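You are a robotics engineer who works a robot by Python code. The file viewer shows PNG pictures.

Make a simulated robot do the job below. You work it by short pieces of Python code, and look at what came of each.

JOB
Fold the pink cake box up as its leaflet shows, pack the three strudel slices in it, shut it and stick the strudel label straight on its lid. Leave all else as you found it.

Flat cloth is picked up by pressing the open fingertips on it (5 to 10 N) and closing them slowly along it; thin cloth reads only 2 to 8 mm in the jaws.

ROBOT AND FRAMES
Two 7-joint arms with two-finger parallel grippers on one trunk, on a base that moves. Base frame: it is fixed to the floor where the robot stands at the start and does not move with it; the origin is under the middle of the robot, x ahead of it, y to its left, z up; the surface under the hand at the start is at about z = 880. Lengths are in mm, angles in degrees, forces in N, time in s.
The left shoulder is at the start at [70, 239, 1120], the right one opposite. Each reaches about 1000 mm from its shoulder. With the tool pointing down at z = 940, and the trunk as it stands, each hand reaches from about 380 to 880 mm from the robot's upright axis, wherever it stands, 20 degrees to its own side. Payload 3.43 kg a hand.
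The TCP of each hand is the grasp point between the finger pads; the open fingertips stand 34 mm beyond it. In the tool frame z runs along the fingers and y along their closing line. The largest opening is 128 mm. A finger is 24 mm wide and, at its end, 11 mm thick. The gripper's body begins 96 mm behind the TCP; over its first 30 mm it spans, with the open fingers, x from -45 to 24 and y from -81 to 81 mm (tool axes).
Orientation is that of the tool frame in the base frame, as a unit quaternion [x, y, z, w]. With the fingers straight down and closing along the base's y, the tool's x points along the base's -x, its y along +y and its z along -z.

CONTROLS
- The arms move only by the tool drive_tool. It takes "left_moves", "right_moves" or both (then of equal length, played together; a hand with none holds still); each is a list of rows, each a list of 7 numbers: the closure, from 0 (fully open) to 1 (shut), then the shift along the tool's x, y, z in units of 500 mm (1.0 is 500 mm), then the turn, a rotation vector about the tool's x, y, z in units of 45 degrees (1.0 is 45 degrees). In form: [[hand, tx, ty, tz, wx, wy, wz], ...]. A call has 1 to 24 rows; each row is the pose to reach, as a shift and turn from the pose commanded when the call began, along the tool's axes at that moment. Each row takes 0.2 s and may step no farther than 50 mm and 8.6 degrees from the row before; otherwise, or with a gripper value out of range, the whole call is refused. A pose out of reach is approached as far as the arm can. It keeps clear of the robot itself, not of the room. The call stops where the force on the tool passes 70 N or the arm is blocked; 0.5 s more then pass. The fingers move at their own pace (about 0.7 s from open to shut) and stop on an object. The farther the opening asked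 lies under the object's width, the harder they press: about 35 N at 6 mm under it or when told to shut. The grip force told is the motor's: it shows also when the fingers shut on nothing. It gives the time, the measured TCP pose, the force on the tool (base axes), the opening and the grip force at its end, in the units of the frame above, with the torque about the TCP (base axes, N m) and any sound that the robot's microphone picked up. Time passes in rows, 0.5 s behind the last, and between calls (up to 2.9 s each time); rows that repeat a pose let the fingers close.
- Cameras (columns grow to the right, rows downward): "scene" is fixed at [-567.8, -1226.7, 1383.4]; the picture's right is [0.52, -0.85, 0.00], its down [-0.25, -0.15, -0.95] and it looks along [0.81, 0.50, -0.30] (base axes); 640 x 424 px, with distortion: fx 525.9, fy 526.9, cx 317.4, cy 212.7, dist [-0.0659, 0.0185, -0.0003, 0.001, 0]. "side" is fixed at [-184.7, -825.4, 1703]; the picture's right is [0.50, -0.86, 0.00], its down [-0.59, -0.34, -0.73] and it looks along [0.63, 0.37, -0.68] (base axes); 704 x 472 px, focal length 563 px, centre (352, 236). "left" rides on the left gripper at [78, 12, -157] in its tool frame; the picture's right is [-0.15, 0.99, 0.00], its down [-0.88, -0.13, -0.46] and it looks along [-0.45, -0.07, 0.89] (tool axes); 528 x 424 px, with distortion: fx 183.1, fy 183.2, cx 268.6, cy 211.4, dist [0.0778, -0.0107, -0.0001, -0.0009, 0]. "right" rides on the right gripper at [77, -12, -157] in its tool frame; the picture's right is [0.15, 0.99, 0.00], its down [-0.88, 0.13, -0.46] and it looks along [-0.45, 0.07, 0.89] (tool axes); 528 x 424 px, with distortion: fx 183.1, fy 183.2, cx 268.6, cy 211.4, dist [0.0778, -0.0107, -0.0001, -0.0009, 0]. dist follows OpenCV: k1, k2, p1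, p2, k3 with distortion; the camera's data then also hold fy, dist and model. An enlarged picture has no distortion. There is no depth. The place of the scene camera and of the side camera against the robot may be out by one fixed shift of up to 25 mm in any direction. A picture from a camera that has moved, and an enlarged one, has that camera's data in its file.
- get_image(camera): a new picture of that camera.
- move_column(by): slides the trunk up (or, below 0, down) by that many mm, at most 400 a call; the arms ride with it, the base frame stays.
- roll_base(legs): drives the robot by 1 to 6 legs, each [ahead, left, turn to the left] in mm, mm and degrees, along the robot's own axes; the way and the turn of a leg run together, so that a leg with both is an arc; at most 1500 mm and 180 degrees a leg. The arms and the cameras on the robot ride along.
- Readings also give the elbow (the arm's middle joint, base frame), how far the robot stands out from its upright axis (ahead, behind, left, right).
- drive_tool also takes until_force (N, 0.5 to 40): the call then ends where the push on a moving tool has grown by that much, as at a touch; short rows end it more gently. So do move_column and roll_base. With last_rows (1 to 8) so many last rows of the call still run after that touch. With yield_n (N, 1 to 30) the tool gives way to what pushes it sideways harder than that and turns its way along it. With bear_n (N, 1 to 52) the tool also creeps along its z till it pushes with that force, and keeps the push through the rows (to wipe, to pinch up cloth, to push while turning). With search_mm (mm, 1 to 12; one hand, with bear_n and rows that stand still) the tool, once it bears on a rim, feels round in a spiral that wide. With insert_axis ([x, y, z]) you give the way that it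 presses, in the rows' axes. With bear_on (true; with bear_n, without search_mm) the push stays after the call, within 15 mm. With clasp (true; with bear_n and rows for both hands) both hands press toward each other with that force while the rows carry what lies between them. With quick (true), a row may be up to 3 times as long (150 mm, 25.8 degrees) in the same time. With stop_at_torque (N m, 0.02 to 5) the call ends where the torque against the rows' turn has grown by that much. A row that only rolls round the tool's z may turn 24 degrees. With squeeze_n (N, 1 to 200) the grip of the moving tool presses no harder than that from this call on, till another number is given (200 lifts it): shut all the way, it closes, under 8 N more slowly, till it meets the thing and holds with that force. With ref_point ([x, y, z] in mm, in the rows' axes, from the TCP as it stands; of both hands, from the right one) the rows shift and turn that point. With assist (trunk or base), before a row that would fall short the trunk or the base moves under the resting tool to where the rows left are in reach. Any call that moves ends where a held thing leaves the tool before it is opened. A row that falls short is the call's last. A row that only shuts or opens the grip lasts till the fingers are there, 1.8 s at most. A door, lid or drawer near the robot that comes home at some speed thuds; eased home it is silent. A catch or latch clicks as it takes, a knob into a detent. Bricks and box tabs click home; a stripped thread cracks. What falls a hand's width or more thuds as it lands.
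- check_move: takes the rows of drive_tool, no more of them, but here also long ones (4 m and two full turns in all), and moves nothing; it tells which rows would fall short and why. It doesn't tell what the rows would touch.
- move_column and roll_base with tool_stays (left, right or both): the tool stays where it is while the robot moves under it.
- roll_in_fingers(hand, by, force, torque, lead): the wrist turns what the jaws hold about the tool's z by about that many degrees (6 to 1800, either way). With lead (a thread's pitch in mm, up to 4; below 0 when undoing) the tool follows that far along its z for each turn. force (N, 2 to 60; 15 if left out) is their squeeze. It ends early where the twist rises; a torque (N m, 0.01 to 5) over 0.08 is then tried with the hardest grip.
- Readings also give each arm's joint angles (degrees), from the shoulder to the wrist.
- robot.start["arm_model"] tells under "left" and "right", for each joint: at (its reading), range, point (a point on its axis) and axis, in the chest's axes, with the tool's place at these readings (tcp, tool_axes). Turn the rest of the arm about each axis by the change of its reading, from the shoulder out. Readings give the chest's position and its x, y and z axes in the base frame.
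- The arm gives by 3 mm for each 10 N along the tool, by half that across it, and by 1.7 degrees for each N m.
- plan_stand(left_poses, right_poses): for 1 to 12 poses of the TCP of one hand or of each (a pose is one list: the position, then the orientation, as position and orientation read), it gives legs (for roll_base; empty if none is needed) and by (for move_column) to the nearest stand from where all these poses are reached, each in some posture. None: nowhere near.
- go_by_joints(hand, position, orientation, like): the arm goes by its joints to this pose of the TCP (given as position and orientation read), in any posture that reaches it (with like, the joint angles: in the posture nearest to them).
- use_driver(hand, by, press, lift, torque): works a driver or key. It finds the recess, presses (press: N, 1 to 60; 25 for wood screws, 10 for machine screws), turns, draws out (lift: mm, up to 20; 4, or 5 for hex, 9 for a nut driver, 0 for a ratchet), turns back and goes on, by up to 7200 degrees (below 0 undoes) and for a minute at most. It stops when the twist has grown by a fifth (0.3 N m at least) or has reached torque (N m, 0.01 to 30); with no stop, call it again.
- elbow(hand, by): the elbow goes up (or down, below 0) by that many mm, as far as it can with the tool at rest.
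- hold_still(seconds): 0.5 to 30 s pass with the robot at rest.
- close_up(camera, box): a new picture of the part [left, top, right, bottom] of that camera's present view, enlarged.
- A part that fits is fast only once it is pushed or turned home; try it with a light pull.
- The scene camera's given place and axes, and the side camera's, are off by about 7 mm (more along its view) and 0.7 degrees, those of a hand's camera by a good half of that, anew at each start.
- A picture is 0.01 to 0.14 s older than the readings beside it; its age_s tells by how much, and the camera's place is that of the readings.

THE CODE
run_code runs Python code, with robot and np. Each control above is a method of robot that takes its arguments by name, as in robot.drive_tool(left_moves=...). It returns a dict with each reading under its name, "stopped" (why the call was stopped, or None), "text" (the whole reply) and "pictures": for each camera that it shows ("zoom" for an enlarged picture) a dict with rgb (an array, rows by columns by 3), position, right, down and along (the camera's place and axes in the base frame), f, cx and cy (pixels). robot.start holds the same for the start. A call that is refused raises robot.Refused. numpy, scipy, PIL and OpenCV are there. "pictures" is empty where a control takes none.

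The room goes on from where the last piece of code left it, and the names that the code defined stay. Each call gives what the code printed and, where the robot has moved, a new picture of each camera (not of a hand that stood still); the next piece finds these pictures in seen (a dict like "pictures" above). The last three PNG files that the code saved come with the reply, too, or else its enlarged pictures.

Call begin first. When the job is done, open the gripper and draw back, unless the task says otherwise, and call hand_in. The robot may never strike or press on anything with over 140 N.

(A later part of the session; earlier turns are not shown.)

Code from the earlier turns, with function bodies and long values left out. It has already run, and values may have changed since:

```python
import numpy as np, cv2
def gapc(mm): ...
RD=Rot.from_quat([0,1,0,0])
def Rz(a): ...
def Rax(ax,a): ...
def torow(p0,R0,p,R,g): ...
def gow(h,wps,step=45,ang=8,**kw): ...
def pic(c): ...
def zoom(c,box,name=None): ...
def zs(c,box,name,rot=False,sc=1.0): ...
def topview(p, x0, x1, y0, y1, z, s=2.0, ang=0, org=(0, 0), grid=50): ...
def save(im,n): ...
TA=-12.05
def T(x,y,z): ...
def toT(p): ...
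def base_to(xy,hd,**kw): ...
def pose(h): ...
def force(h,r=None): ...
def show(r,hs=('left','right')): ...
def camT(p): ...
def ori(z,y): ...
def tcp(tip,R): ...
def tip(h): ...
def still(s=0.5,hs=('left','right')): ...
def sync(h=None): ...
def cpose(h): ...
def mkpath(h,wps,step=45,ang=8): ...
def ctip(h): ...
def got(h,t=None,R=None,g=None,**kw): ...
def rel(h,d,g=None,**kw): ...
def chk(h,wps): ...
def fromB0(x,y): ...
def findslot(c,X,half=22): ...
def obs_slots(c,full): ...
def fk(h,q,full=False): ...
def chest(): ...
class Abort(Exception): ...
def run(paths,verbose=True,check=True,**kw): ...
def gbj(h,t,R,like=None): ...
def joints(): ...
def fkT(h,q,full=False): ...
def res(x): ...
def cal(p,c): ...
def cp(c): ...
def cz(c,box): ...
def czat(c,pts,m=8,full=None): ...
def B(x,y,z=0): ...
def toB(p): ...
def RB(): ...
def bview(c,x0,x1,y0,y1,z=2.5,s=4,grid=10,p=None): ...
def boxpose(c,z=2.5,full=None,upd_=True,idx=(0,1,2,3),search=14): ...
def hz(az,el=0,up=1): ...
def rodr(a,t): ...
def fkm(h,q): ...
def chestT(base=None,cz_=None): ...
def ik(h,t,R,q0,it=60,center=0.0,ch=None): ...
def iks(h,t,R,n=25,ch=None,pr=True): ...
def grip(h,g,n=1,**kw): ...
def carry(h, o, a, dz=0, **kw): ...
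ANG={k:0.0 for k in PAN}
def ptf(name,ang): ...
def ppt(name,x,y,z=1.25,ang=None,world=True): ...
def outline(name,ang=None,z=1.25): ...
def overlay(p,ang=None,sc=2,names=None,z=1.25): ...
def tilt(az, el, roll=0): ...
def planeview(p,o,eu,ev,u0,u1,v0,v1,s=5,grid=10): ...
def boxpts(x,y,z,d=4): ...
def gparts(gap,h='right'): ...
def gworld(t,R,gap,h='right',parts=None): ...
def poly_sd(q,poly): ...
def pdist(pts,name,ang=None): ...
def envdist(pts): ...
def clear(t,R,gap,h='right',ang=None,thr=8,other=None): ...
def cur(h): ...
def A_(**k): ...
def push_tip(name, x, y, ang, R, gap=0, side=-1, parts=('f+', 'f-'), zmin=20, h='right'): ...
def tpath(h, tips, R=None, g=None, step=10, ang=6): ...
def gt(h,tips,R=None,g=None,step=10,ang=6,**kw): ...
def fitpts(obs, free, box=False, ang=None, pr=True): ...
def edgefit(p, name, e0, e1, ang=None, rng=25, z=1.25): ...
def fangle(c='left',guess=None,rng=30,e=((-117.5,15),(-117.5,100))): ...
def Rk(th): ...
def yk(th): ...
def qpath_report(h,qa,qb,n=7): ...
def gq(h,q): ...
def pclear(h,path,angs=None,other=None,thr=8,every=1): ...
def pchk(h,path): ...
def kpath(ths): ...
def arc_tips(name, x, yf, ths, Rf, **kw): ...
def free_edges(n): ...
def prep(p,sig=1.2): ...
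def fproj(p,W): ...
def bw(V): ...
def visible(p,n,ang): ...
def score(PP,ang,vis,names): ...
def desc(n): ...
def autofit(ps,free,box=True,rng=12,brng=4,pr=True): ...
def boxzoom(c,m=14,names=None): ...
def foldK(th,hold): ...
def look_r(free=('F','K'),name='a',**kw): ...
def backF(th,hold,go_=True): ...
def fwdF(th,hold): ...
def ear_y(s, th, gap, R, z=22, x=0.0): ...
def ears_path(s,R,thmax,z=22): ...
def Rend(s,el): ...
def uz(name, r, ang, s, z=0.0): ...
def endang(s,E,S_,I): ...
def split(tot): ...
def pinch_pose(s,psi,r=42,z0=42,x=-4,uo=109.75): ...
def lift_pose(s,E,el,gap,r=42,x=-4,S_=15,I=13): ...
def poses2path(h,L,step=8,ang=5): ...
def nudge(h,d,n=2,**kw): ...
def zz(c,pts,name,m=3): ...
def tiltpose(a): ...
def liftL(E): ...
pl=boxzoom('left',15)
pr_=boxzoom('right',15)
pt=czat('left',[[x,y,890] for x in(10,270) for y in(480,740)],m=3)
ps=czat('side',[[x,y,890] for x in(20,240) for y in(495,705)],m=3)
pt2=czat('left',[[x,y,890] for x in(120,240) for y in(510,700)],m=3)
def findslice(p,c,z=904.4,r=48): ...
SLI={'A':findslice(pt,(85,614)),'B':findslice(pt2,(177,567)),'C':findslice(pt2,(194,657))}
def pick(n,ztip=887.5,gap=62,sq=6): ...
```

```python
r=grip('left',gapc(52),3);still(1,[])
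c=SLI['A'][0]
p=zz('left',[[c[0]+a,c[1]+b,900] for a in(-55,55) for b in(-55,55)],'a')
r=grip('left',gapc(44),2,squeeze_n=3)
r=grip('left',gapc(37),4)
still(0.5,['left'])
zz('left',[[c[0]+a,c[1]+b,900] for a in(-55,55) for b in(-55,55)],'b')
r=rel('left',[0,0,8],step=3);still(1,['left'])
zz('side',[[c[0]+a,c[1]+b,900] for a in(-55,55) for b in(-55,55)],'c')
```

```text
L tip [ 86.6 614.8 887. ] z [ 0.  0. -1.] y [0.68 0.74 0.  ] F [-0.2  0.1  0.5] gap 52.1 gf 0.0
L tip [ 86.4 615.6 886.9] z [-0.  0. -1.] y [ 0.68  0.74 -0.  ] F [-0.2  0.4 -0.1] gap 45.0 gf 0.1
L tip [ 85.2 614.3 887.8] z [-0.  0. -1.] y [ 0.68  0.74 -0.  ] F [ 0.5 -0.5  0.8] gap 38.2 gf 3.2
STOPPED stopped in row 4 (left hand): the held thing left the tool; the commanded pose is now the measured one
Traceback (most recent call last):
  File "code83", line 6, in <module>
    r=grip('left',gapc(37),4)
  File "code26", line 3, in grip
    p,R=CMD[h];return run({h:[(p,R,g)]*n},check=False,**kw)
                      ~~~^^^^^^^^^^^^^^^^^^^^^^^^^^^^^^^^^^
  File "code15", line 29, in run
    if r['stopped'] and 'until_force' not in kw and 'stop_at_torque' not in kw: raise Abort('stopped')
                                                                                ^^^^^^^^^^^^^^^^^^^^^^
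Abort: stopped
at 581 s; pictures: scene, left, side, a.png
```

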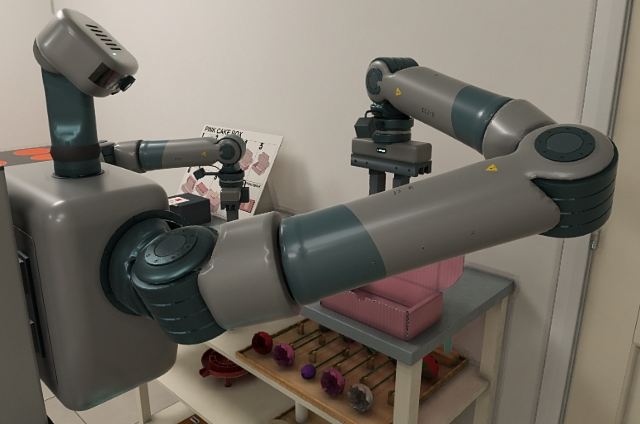

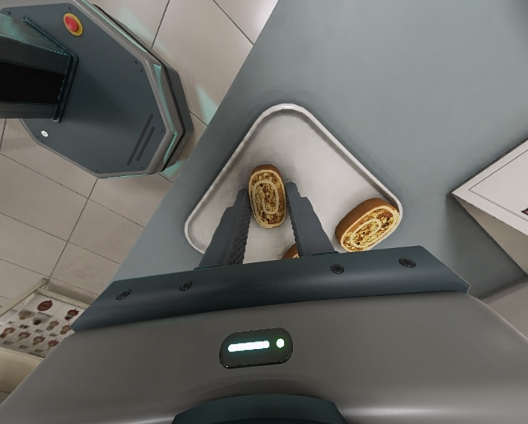

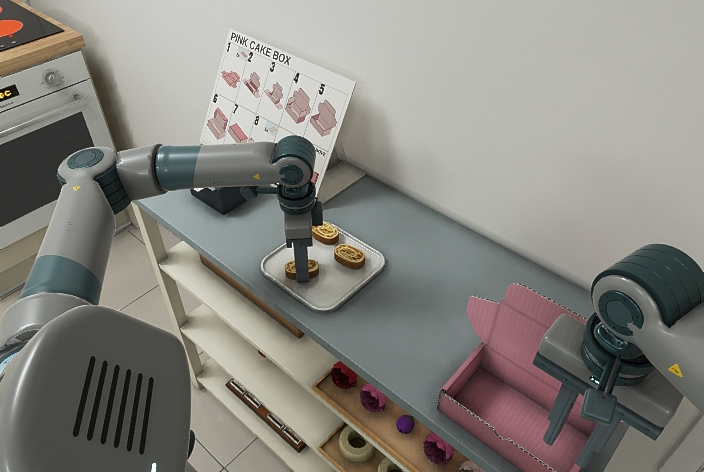

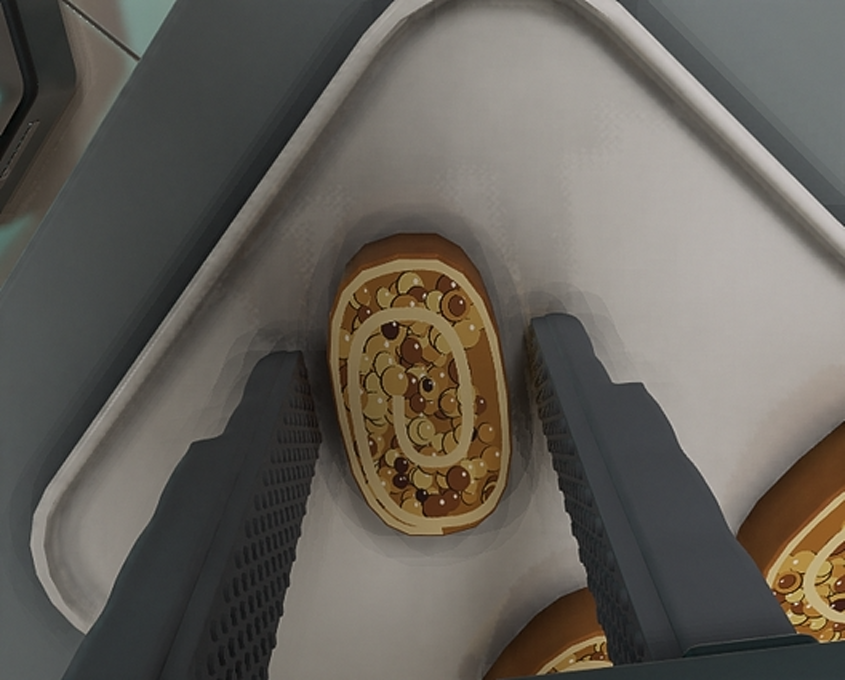

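```python
still(0.5,['left'])
r=rel('left',[0,0,10],step=3);still(1.5,['left'])
zz('side',[[c[0]+a,c[1]+b,900] for a in(-55,55) for b in(-55,55)],'c')
zz('left',[[c[0]+a,c[1]+b,910] for a in(-55,55) for b in(-55,55)],'b')
```

```text
L tip [ 85.2 614.4 887.9] z [-0.  0. -1.] y [ 0.68  0.74 -0.  ] F [-0.7  0.1  0.8] gap 37.1 gf 11.4
L tip [ 86.8 613.6 887.4] z [-0.01 -0.   -1.  ] y [ 0.68  0.74 -0.  ] F [0.4 0.1 0. ] gap 37.2 gf 2.6
STOPPED stopped in row 1 (left hand): the held thing left the tool; the commanded pose is now the measured one
Traceback (most recent call last):
  File "code84", line 3, in <module>
    r=rel('left',[0,0,10],step=3);still(1.5,['left'])
  File "code12", line 43, in rel
    p,R=CMD[h];return go(h,p+np.array(d,float),R,g,**kw)
                      ~~^^^^^^^^^^^^^^^^^^^^^^^^^^^^^^^^
  File "code3", line 50, in go
    return run({h:mkpath(h,[(p,R,g)],step,ang)},**kw)
  File "code15", line 29, in run
    if r['stopped'] and 'until_force' not in kw and 'stop_at_torque' not in kw: raise Abort('stopped')
                                                                                ^^^^^^^^^^^^^^^^^^^^^^
Abort: stopped
at 582 s; pictures: scene, side
```

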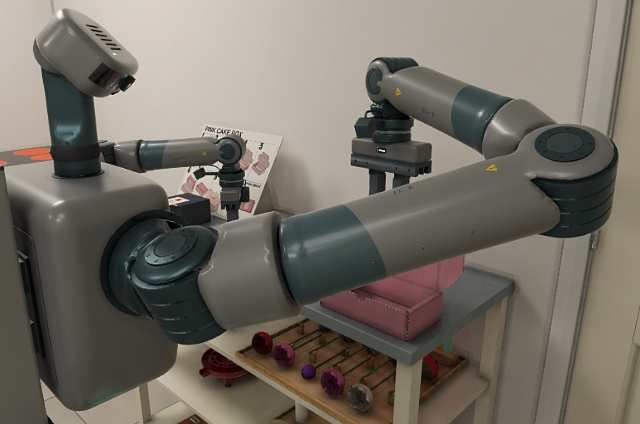

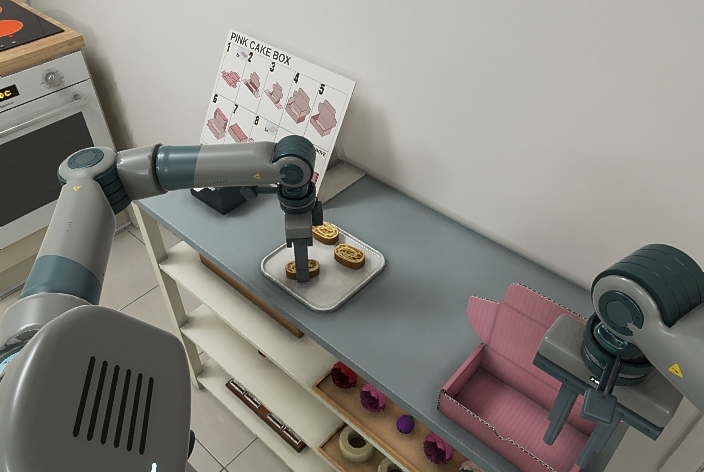

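```python
r=grip('left',gapc(52),3);still(1,[])
r=grip('left',1.0,1,squeeze_n=3)
for k in range(3): still(0.7,['left'])
zz('left',[[c[0]+a,c[1]+b,900] for a in(-55,55) for b in(-55,55)],'b')
```

```text
L tip [ 86.1 615.3 887. ] z [-0.01  0.   -1.  ] y [ 0.68  0.74 -0.  ] F [-0.   0.2 -0.1] gap 52.2 gf 0.2
L tip [ 86.  614.9 887. ] z [-0.01 -0.   -1.  ] y [ 0.68  0.74 -0.01] F [-0.1  1.  -0.4] gap 37.4 gf 2.9
L tip [ 86.  614.8 887. ] z [-0.01 -0.   -1.  ] y [ 0.68  0.74 -0.01] F [-0.1  0.3  0.9] gap 37.4 gf 2.0
L tip [ 86.  614.8 887. ] z [-0.01 -0.   -1.  ] y [ 0.68  0.74 -0.01] F [ 0.  -0.5  0.2] gap 37.4 gf 2.0
L tip [ 86.  614.8 887. ] z [-0.01 -0.   -1.  ] y [ 0.68  0.74 -0.01] F [0.7 0.2 0.4] gap 37.4 gf 2.0
at 588 s; pictures: scene, side, b.png
```

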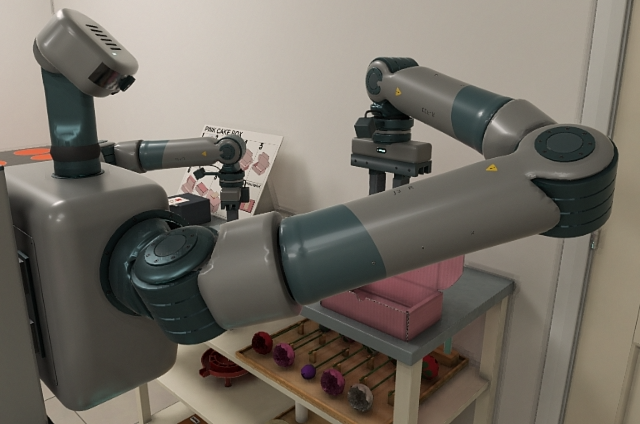

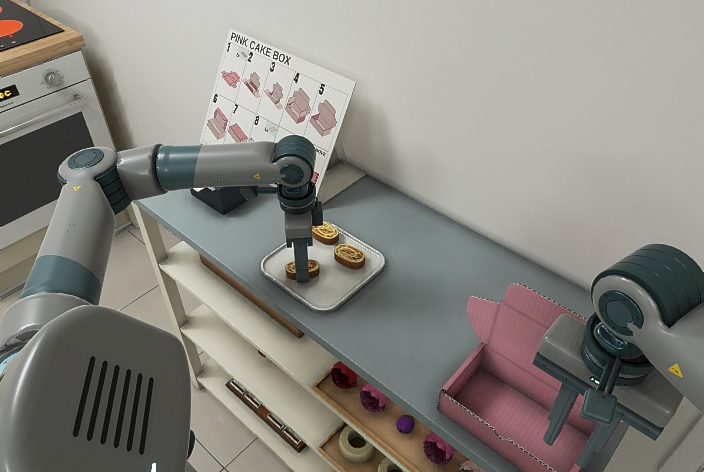

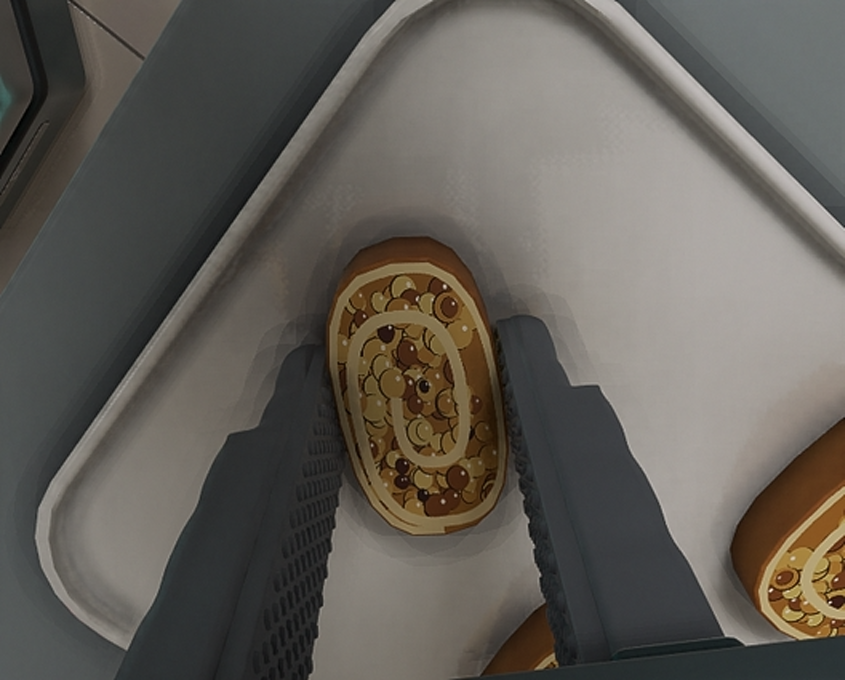

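```python
got('right',[20,-150,1080],RD)
r=rel('left',[0,0,12],step=3);still(1.5,['left'])
zz('side',[[c[0]+a,c[1]+b,900] for a in(-55,55) for b in(-55,55)],'c')
zz('left',[[c[0]+a,c[1]+b,912] for a in(-55,55) for b in(-55,55)],'b')
```

```text
R tip [  19.3 -149.5 1080.7] z [-0. -0. -1.] y [ 0.  1. -0.] F [ 0.5 -0.7 -0.6] gap 29.6 gf 0.0
L tip [ 86.1 612.9 899.3] z [-0.01 -0.   -1.  ] y [ 0.68  0.74 -0.01] F [-0.8 -0.9 -0.8] gap 37.4 gf 2.7
L tip [ 85.8 613.  898.1] z [-0.01 -0.   -1.  ] y [ 0.68  0.74 -0.01] F [ 0.2  0.4 -0.3] gap 37.4 gf 2.0
at 593 s; pictures: scene, right, left, side, c.png, b.png
```

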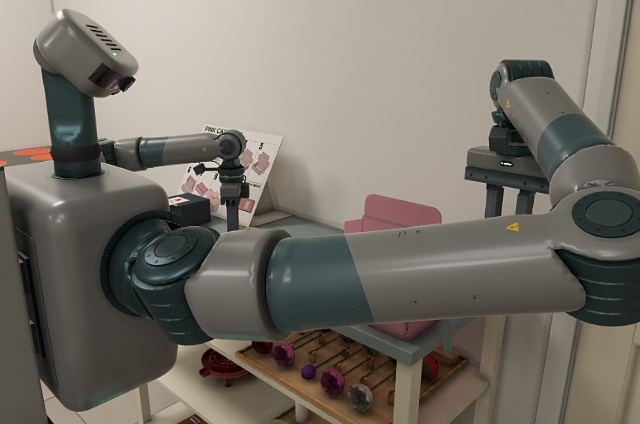

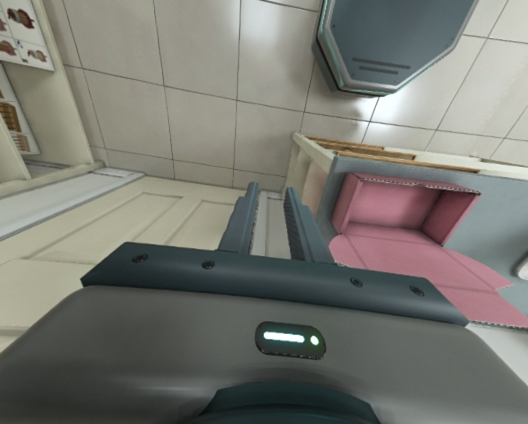

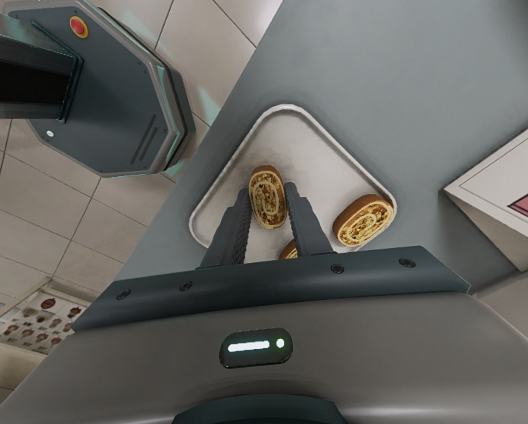

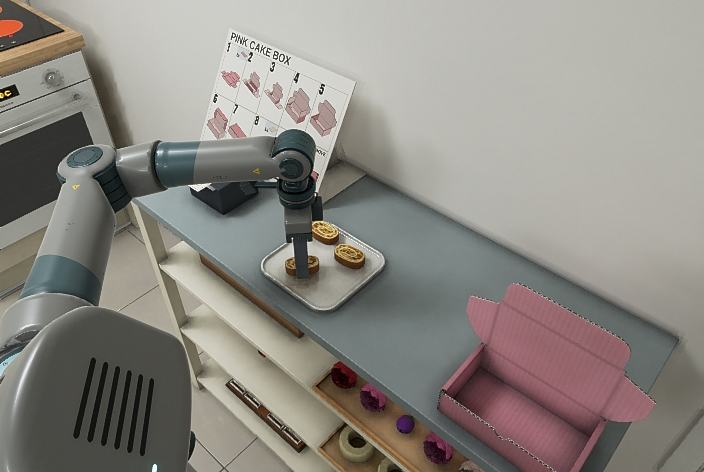

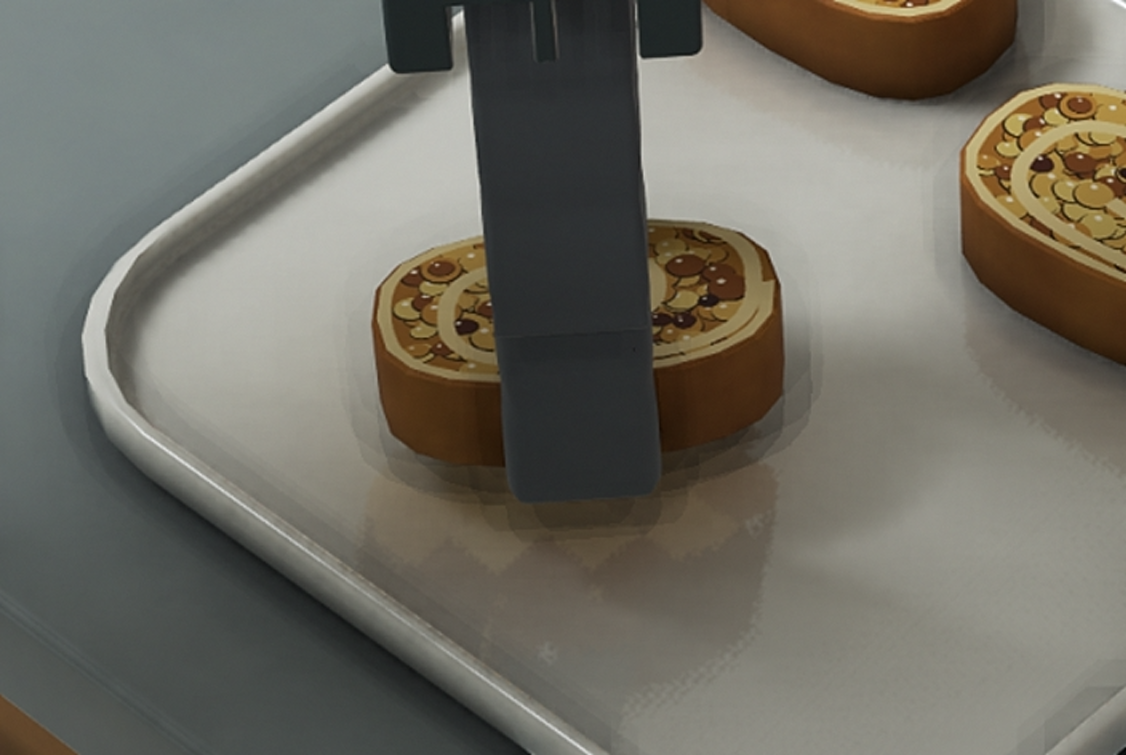

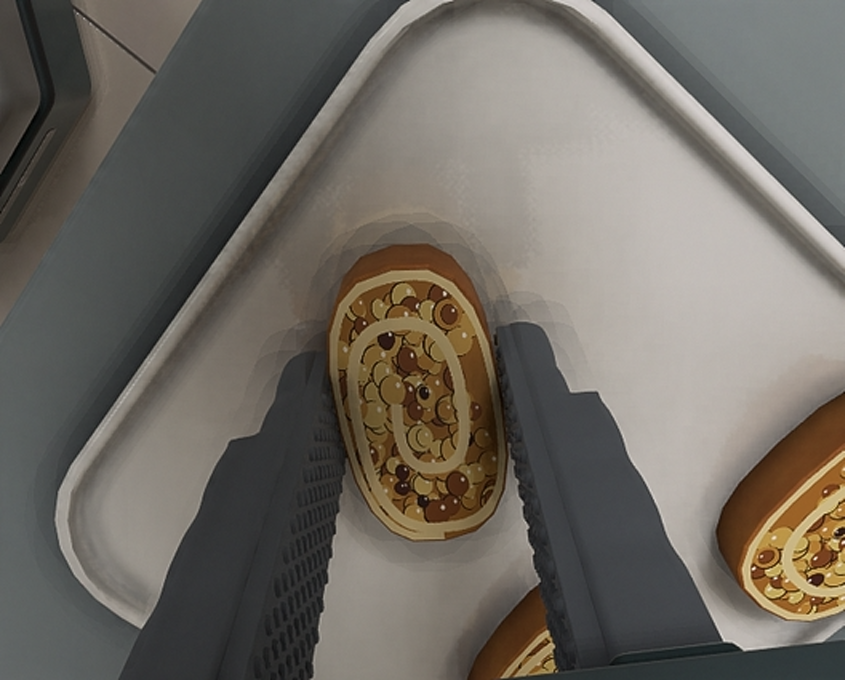

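```python
def to_box(y,x=-3):
    R=RB()*RD;t=ctip('left')
    gt('left',[[t[0],t[1],925],([t[0]*0.5+40,t[1]-110,925],None)],step=15,ang=5,verbose=False)
    gt('left',[(B(-6,260,45),R),B(-6,200,80),B(-6,y,80)],step=18,ang=5)
    still(0.5,[])
    p=boxzoom('left',12,['F','ER','EL','floor']);autofit([p,boxzoom('right',12),boxzoom('side',12)],['F','K'],rng=2,brng=3)
    save(overlay(p),'a')
def put(y,x=-3,zoff=6.3,op=47):
    R=RB()*RD
    gt('left',[(B(x,y,70),R),B(x,y,zoff+8)],step=10,verbose=False)
    e=toB(tip('left'))-[x,y,zoff+8];print('err',e)
    r=gt('left',[B(x,y,zoff-1.5)],step=2.5,until_force=2)
    r=grip('left',gapc(op),3)
    zz('left',[B(x+a,y+b,15) for a in(-60,60) for b in(-55,55)],'b')
    gt('left',[ctip('left')+[0,0,25],B(x-3,y,85)],step=10)
to_box(-58)
```

```text
L tip [ 78.6  68.8 960.2] z [ 0.  0. -1.] y [-0.01  1.    0.  ] F [ 0.5  0.7 -0.2] gap 37.4 gf 1.8
box [ 80.6 125.2] 0.8 {'F': 87.0, 'K': 89.4}
at 604 s; pictures: scene, left, side, a.png
```

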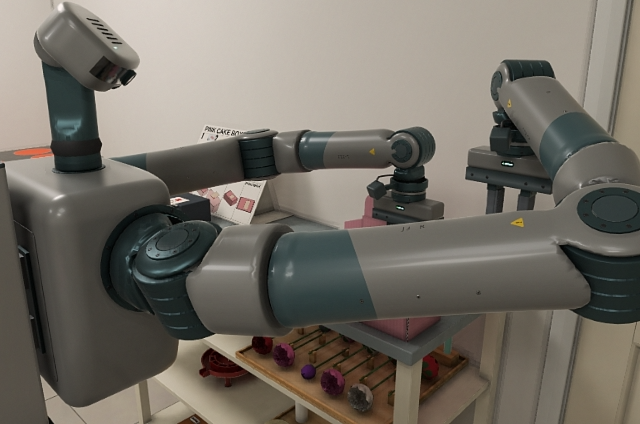

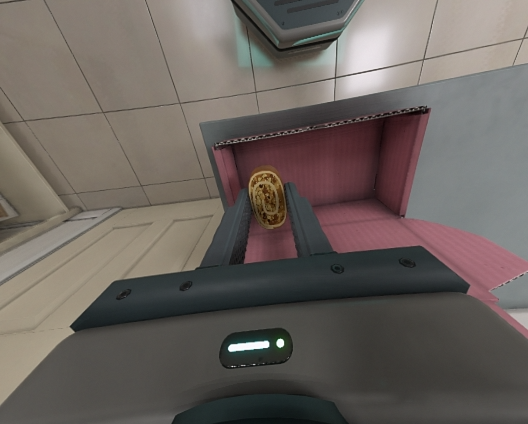

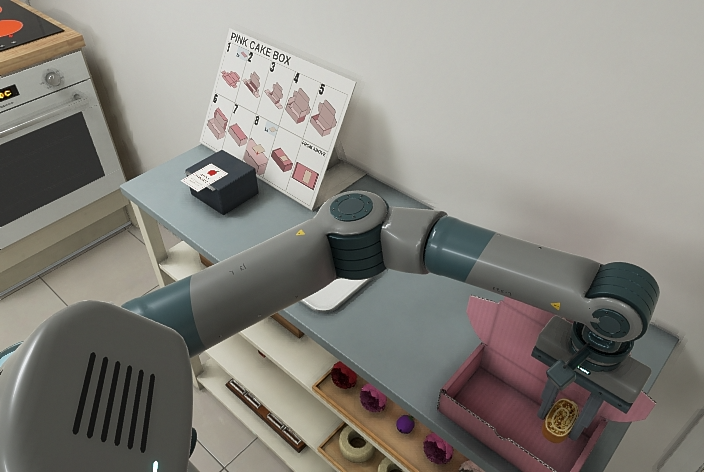

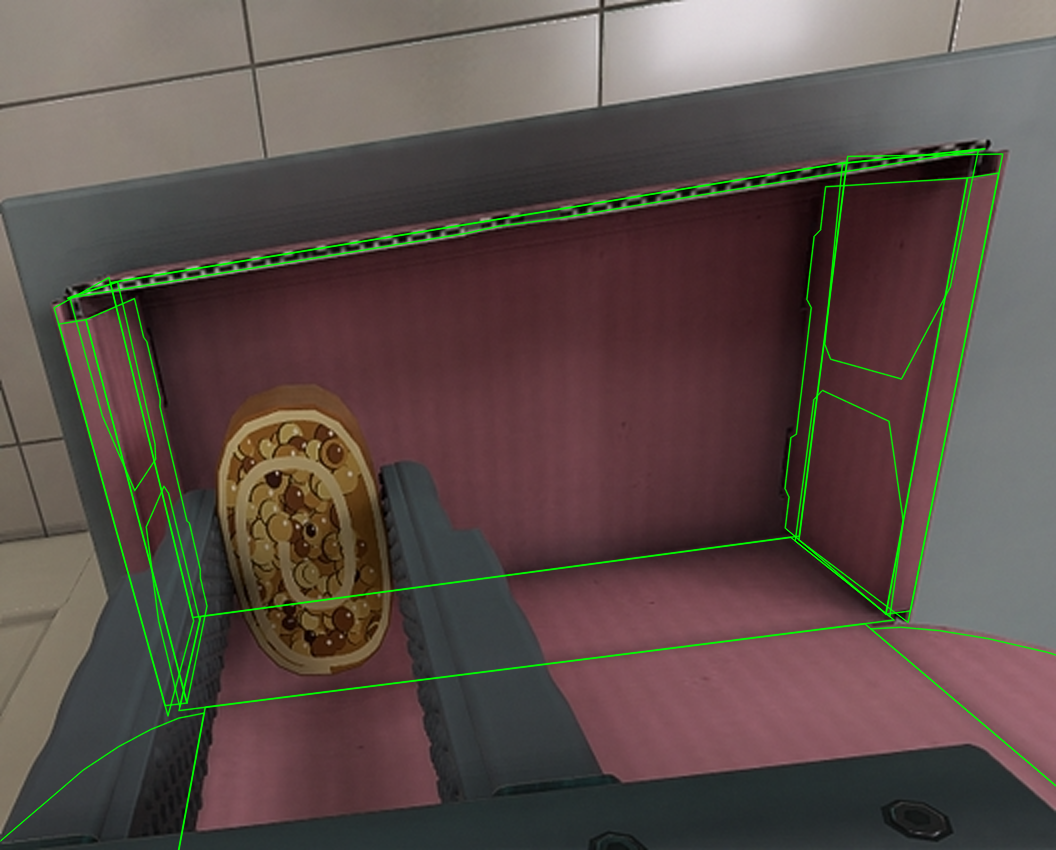

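```python
put(-57)
gt('left',[B(-8,200,90),([120,480,985],Rz(40)*RD)],step=35,verbose=False)
def pick(n,ztip=887.5,gap=60):
    c,a=SLI[n];R=Rz(a)*RD
    gt('left',[([c[0],c[1],max(975,ctip('left')[2])],R,gapc(gap)),[c[0],c[1],935]],step=35,ang=8,verbose=False)
    gt('left',[[c[0],c[1],912]],step=12,verbose=False)
    print('tip',tip('left'))
    r=gt('left',[[c[0],c[1],ztip]],step=5,until_force=3)
    if r['stopped']: raise Abort('touch')
    r=grip('left',1.0,1,squeeze_n=3)
    still(1.2,['left'])
    zz('left',[[c[0]+a,c[1]+b,900] for a in(-55,55) for b in(-55,55)],'c')
pick('B')
```

```text
err [-1.47  0.49  1.3 ]
L tip [ 77.8  68.2 885.7] z [ 0.  0. -1.] y [-0.02  1.    0.  ] F [-0.8  0.3  1. ] gap 37.6 gf 2.6
STOPPED stopped in row 4 (left hand): the force on the tool changed by as much as was asked; the commanded pose now lies on the row's line, as far along as the tool got
L tip [ 77.5  68.5 885.5] z [-0.  0. -1.] y [-0.02  1.    0.  ] F [ 0.5 -0.1  0.7] gap 47.6 gf 0.1
L tip [ 75.8  68.1 965. ] z [-0.  0. -1.] y [-0.02  1.    0.  ] F [-0.2 -0.8 -0.1] gap 47.6 gf 0.0
tip [178.32 567.9  911.  ]
L tip [177.2 568.9 887.3] z [ 0. -0. -1.] y [-0.99 -0.12 -0.  ] F [-0.   0.2 -0.8] gap 60.4 gf 0.0
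L tip [176.9 568.6 887.6] z [ 0.  0. -1.] y [-0.99 -0.12 -0.  ] F [-0.   0.2 -0.8] gap 39.2 gf 2.4
L tip [177.4 569.  887.6] z [ 0.  0. -1.] y [-0.99 -0.12 -0.  ] F [-0.3 -0.9 -0.9] gap 35.9 gf 2.8
at 622 s; pictures: scene, left, side, b.png, c.png
```

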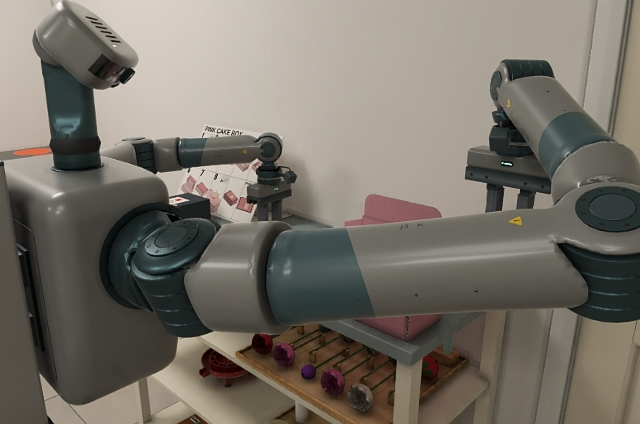

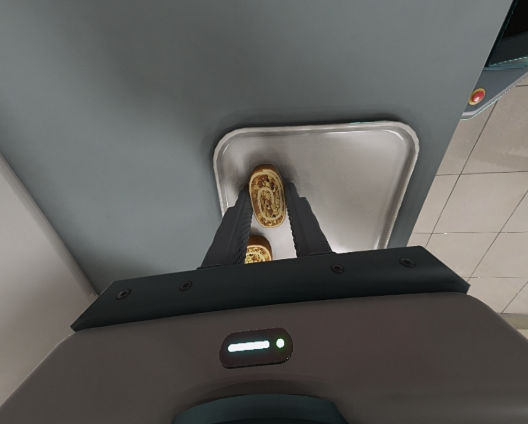

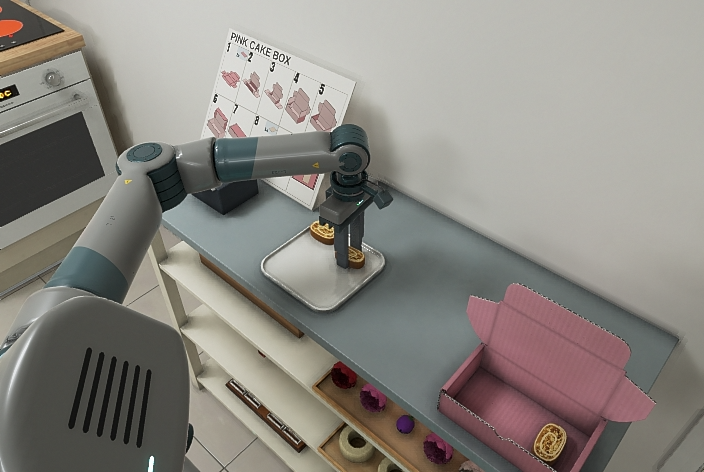

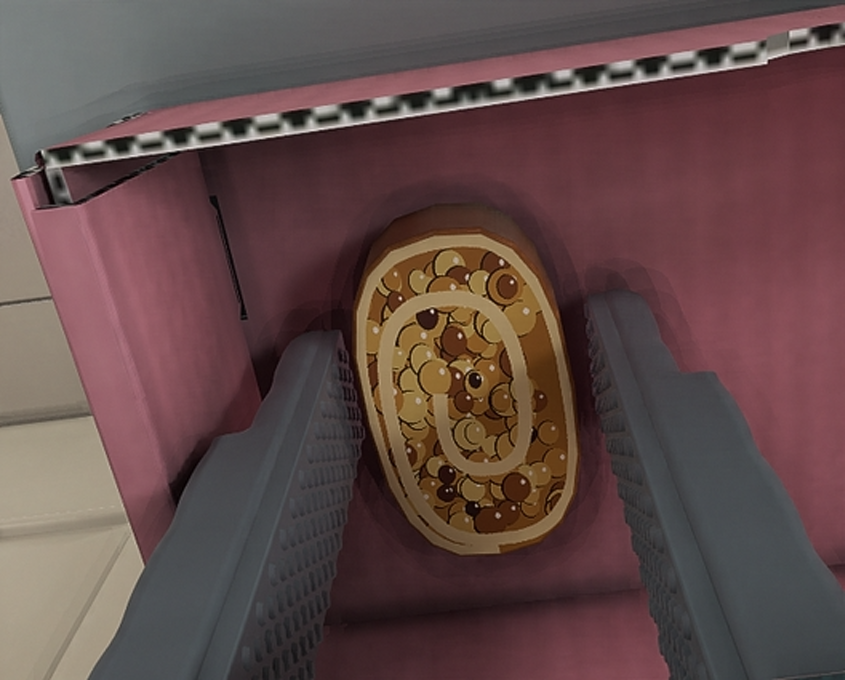

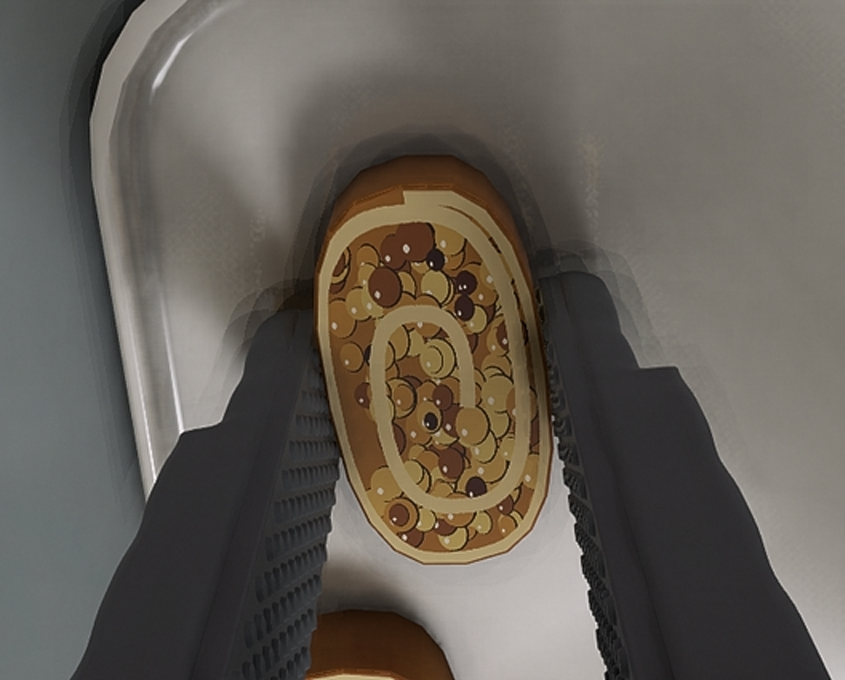

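```python
r=rel('left',[0,0,12],step=3);still(0.8,['left'])
to_box(0)
p=czat('left',[B(x,y,24) for x in(-45,45) for y in(-90,-25)],m=3);c1,a1=findslice(p,B(-3,-57,0)[:2],z=903.9);print(toB([*c1,0]))
put(0.5)
gt('left',[B(-8,200,90),([150,500,985],Rz(50)*RD),([194,600,975],Rz(90)*RD,gapc(60))],step=35,verbose=False)
still(0.5,[])
p=czat('left',[[194+a,657+b,900] for a in(-50,50) for b in(-50,50)],m=3)
got('left',[194,657,975],Rz(90)*RD);still(0.5,[])
p=czat('left',[[194+a,657+b,900] for a in(-50,50) for b in(-50,50)],m=3);save(topview(p,140,250,600,720,904.4,s=6,grid=10),'c')
```

```text
L tip [176.6 569.8 899.2] z [ 0.  0. -1.] y [-0.99 -0.12 -0.  ] F [-0.2  0.7 -0.9] gap 35.9 gf 2.6
L tip [176.6 569.8 899.2] z [ 0.  0. -1.] y [-0.99 -0.12 -0.  ] F [ 0.6 -0.2 -0.3] gap 35.9 gf 3.8
L tip [ 75.1 126.3 961.4] z [ 0. -0. -1.] y [-0.01  1.   -0.  ] F [-0.3 -0.3  0.6] gap 35.9 gf 2.7
box [ 80.8 125.8] 0.9 {'F': 87.0, 'K': 89.1}
slice [73.3 68.7] -12.9 size [46.4 70.2]
[  -8.42  -57.04 -880.4 ]
err [-0.59 -0.61  1.7 ]
L tip [ 78.5 125.1 886.2] z [ 0. -0. -1.] y [-0.01  1.   -0.  ] F [-1.   0.1 -0.4] gap 35.9 gf 2.7
L tip [ 78.5 125.  886. ] z [-0. -0. -1.] y [-0.02  1.   -0.  ] F [-0.7  0.8  0.4] gap 47.0 gf 0.0
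L tip [ 74.1 126.6 965.4] z [-0. -0. -1.] y [-0.02  1.   -0.  ] F [-0.2 -0.2 -0.1] gap 47.0 gf 0.0
L tip [194.5 657.9 975.5] z [-0.  0. -1.] y [-1.  0.  0.] F [-0.5 -0.4 -0.4] gap 59.9 gf 0.1
at 650 s; pictures: scene, left, side, a.png, b.png, c.png
```

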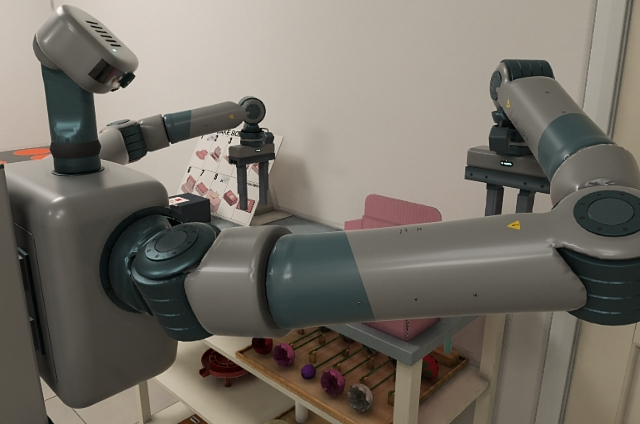

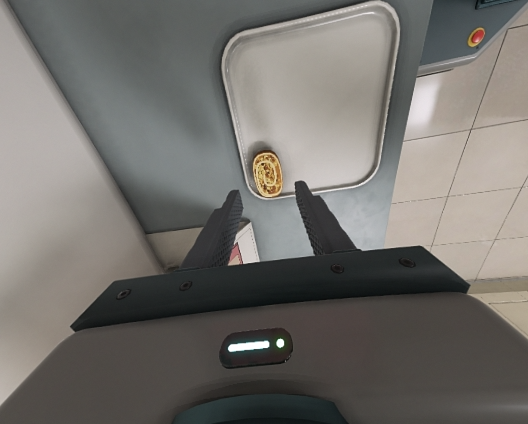

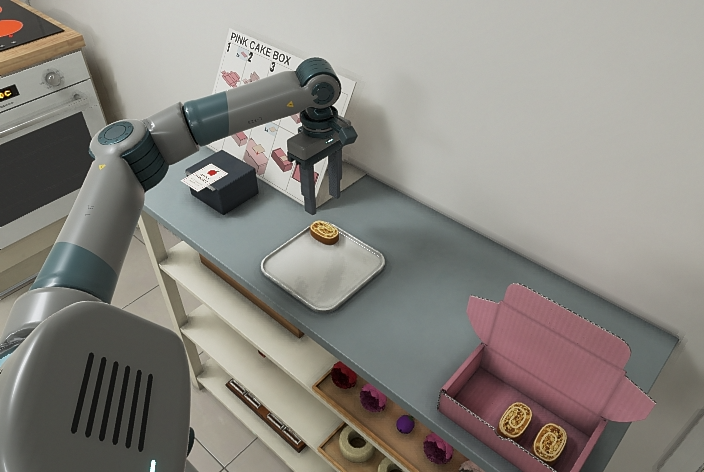

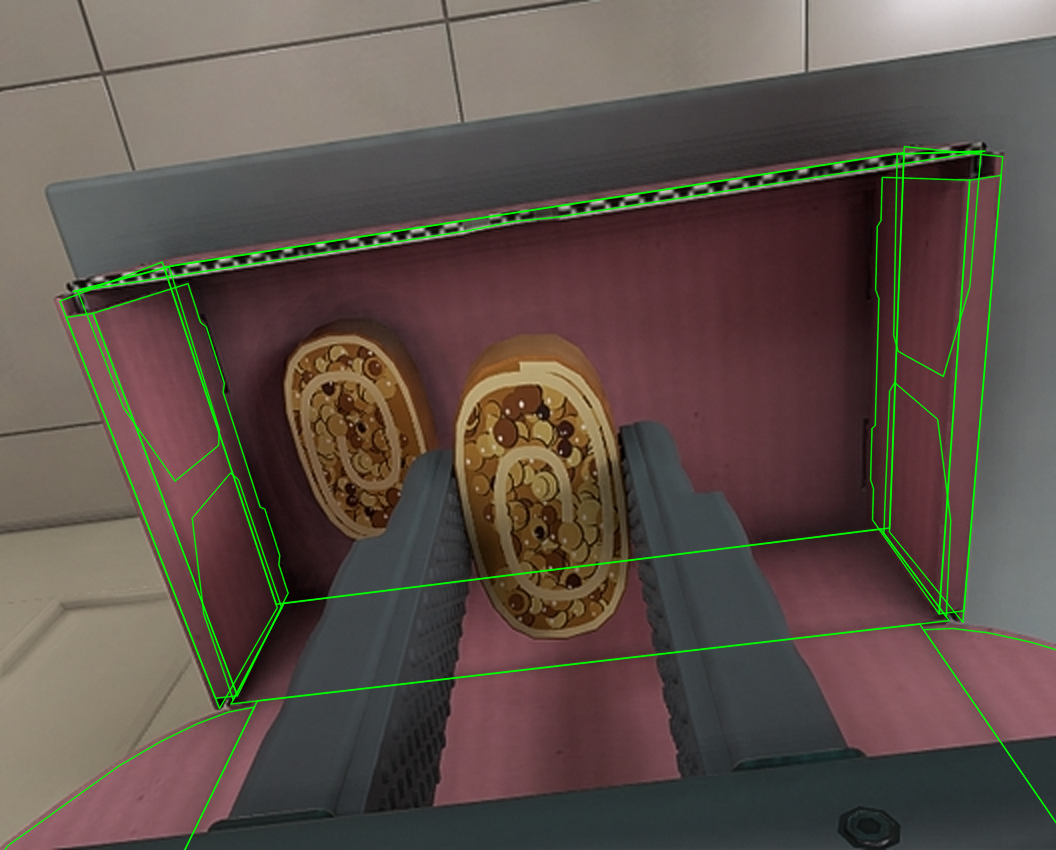

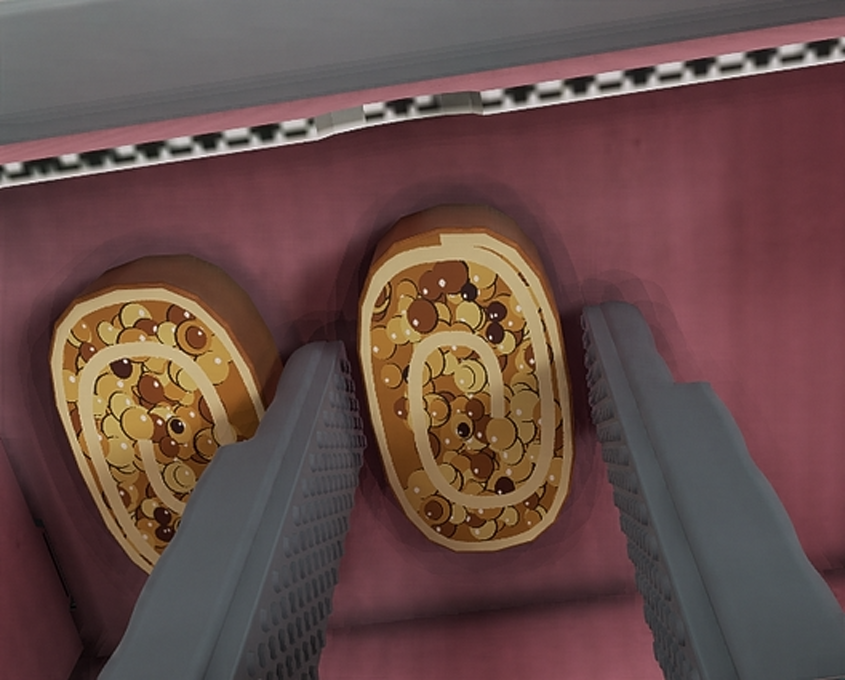

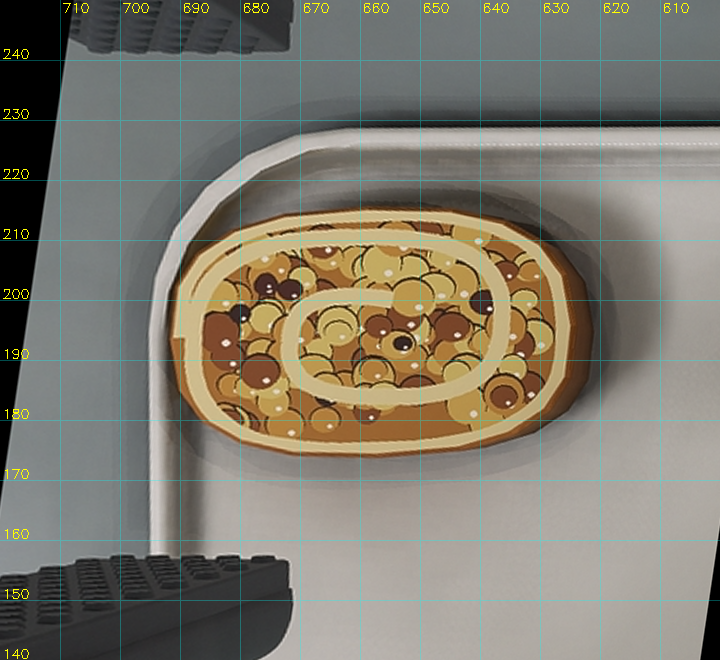

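```python
import inspect
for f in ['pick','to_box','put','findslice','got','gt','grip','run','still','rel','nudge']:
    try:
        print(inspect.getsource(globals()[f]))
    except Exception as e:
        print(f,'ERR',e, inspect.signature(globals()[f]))
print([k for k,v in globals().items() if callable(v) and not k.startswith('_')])
p=cp('left'); save(p['rgb'],'l.png')
p2=cp('side'); save(p2['rgb'],'s.png')
```

```text
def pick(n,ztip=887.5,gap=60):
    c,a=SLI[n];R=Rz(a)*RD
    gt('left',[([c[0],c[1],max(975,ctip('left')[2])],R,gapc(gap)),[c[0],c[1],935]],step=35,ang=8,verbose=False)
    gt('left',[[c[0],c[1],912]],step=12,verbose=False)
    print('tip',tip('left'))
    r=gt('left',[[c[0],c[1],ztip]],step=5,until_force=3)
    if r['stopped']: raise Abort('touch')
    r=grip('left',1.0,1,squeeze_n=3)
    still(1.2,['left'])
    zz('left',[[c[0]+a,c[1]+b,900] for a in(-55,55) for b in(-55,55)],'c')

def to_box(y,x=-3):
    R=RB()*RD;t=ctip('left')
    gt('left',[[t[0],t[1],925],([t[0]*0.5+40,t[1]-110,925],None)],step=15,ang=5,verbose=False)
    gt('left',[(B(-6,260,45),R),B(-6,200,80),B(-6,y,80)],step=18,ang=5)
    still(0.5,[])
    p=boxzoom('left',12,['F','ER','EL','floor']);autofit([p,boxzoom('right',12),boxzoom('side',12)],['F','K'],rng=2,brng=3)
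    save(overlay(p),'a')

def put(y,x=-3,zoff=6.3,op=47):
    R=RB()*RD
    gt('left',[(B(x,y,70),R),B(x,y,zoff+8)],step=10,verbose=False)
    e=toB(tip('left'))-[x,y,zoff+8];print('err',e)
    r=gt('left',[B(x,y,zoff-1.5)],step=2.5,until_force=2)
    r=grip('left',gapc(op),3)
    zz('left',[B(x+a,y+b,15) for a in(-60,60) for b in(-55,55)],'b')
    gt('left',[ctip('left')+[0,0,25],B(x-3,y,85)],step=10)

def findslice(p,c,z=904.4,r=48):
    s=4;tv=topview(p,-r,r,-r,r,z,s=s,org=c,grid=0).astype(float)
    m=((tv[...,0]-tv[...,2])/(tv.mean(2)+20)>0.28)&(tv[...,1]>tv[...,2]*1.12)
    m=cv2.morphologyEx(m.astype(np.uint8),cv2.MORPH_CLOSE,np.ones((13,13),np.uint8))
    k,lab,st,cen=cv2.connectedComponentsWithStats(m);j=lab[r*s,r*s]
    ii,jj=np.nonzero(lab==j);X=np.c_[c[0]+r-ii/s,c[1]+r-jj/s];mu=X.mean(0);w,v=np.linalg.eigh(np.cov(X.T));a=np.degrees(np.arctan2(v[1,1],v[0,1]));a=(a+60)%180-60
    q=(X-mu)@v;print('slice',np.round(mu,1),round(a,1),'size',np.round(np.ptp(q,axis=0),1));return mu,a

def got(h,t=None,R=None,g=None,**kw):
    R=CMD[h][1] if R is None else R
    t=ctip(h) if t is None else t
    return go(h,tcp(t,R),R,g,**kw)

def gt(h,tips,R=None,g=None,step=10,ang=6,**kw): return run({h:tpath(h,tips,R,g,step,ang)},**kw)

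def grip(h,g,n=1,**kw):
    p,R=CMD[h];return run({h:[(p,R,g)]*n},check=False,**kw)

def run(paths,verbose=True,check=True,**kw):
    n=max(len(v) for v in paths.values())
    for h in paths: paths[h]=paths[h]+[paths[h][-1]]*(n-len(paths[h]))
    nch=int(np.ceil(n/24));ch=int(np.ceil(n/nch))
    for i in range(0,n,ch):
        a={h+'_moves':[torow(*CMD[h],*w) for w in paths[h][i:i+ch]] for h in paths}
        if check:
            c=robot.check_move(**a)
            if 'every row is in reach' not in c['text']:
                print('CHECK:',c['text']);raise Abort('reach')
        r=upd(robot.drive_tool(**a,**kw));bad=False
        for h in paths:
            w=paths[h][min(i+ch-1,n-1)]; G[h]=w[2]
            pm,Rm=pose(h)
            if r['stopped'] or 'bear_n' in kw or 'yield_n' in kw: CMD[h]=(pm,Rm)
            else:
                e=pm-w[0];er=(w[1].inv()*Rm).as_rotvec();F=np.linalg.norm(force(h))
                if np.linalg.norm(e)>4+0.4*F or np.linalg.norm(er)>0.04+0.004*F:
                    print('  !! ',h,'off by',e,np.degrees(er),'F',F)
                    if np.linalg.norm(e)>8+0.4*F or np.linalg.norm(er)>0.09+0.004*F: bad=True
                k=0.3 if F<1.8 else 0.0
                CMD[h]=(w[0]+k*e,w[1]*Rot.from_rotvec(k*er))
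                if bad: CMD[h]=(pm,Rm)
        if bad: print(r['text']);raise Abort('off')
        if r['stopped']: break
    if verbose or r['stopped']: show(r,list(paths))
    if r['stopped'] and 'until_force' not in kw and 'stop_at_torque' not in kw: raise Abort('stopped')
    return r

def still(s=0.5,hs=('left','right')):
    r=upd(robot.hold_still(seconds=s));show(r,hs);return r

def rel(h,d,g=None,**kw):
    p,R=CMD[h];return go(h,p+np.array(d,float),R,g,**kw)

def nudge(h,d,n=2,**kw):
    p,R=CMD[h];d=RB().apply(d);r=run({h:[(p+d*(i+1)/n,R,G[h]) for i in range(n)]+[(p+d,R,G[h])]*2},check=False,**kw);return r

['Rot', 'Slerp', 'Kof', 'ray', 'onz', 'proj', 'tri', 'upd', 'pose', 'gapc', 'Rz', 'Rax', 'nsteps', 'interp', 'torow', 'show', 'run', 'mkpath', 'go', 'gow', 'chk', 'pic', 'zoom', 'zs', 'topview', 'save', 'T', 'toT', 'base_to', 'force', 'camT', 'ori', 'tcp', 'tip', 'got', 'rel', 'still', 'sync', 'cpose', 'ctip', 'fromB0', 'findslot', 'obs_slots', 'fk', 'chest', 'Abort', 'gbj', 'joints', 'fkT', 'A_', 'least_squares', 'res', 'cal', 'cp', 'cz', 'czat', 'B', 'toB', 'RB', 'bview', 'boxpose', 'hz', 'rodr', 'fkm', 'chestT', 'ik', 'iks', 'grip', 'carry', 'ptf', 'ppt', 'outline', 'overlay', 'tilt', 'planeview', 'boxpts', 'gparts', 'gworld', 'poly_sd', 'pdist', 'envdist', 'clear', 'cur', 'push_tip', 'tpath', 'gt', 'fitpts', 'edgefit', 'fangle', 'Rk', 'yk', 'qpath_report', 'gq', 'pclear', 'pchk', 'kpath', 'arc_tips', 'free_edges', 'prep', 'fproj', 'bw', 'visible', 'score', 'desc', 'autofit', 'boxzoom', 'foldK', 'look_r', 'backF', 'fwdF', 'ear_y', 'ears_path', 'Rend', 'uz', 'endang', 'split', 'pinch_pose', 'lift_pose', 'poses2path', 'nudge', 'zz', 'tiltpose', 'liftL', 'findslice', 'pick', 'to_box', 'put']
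at 650 s; pictures: l.png.png, s.png.png
```

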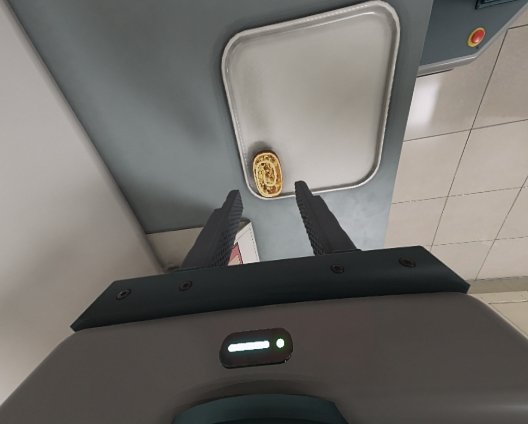

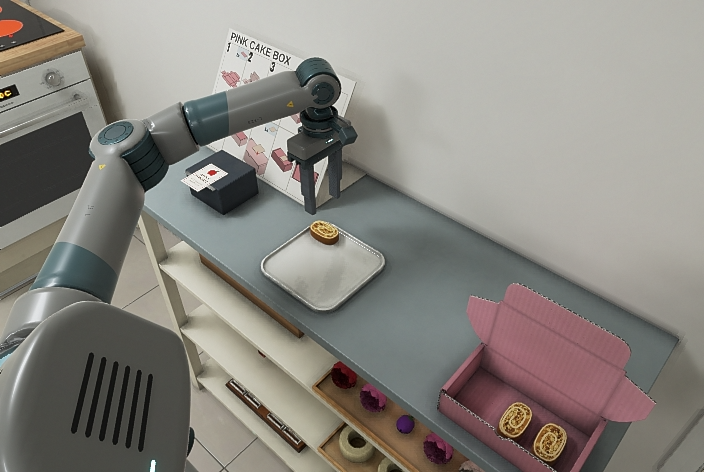

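```python
c,a=SLI['C'];R=Rz(a)*RD
gt('left',[([c[0],c[1],935],R,gapc(56))],step=20,verbose=False)
gt('left',[[c[0],c[1],912]],step=12,verbose=False)
print(tip('left'))
p=czat('left',[[c[0]+a_,c[1]+b,900] for a_ in(-55,55) for b in(-55,55)],0) 
mu,aa=findslice(p,c)
save(p['rgb'],'a')
```

```text
[194.13 654.71 912.2 ]
slice [193.7 656.4] 91.8 size [41.7 71.1]
at 652 s; pictures: scene, left, side, a.png
```

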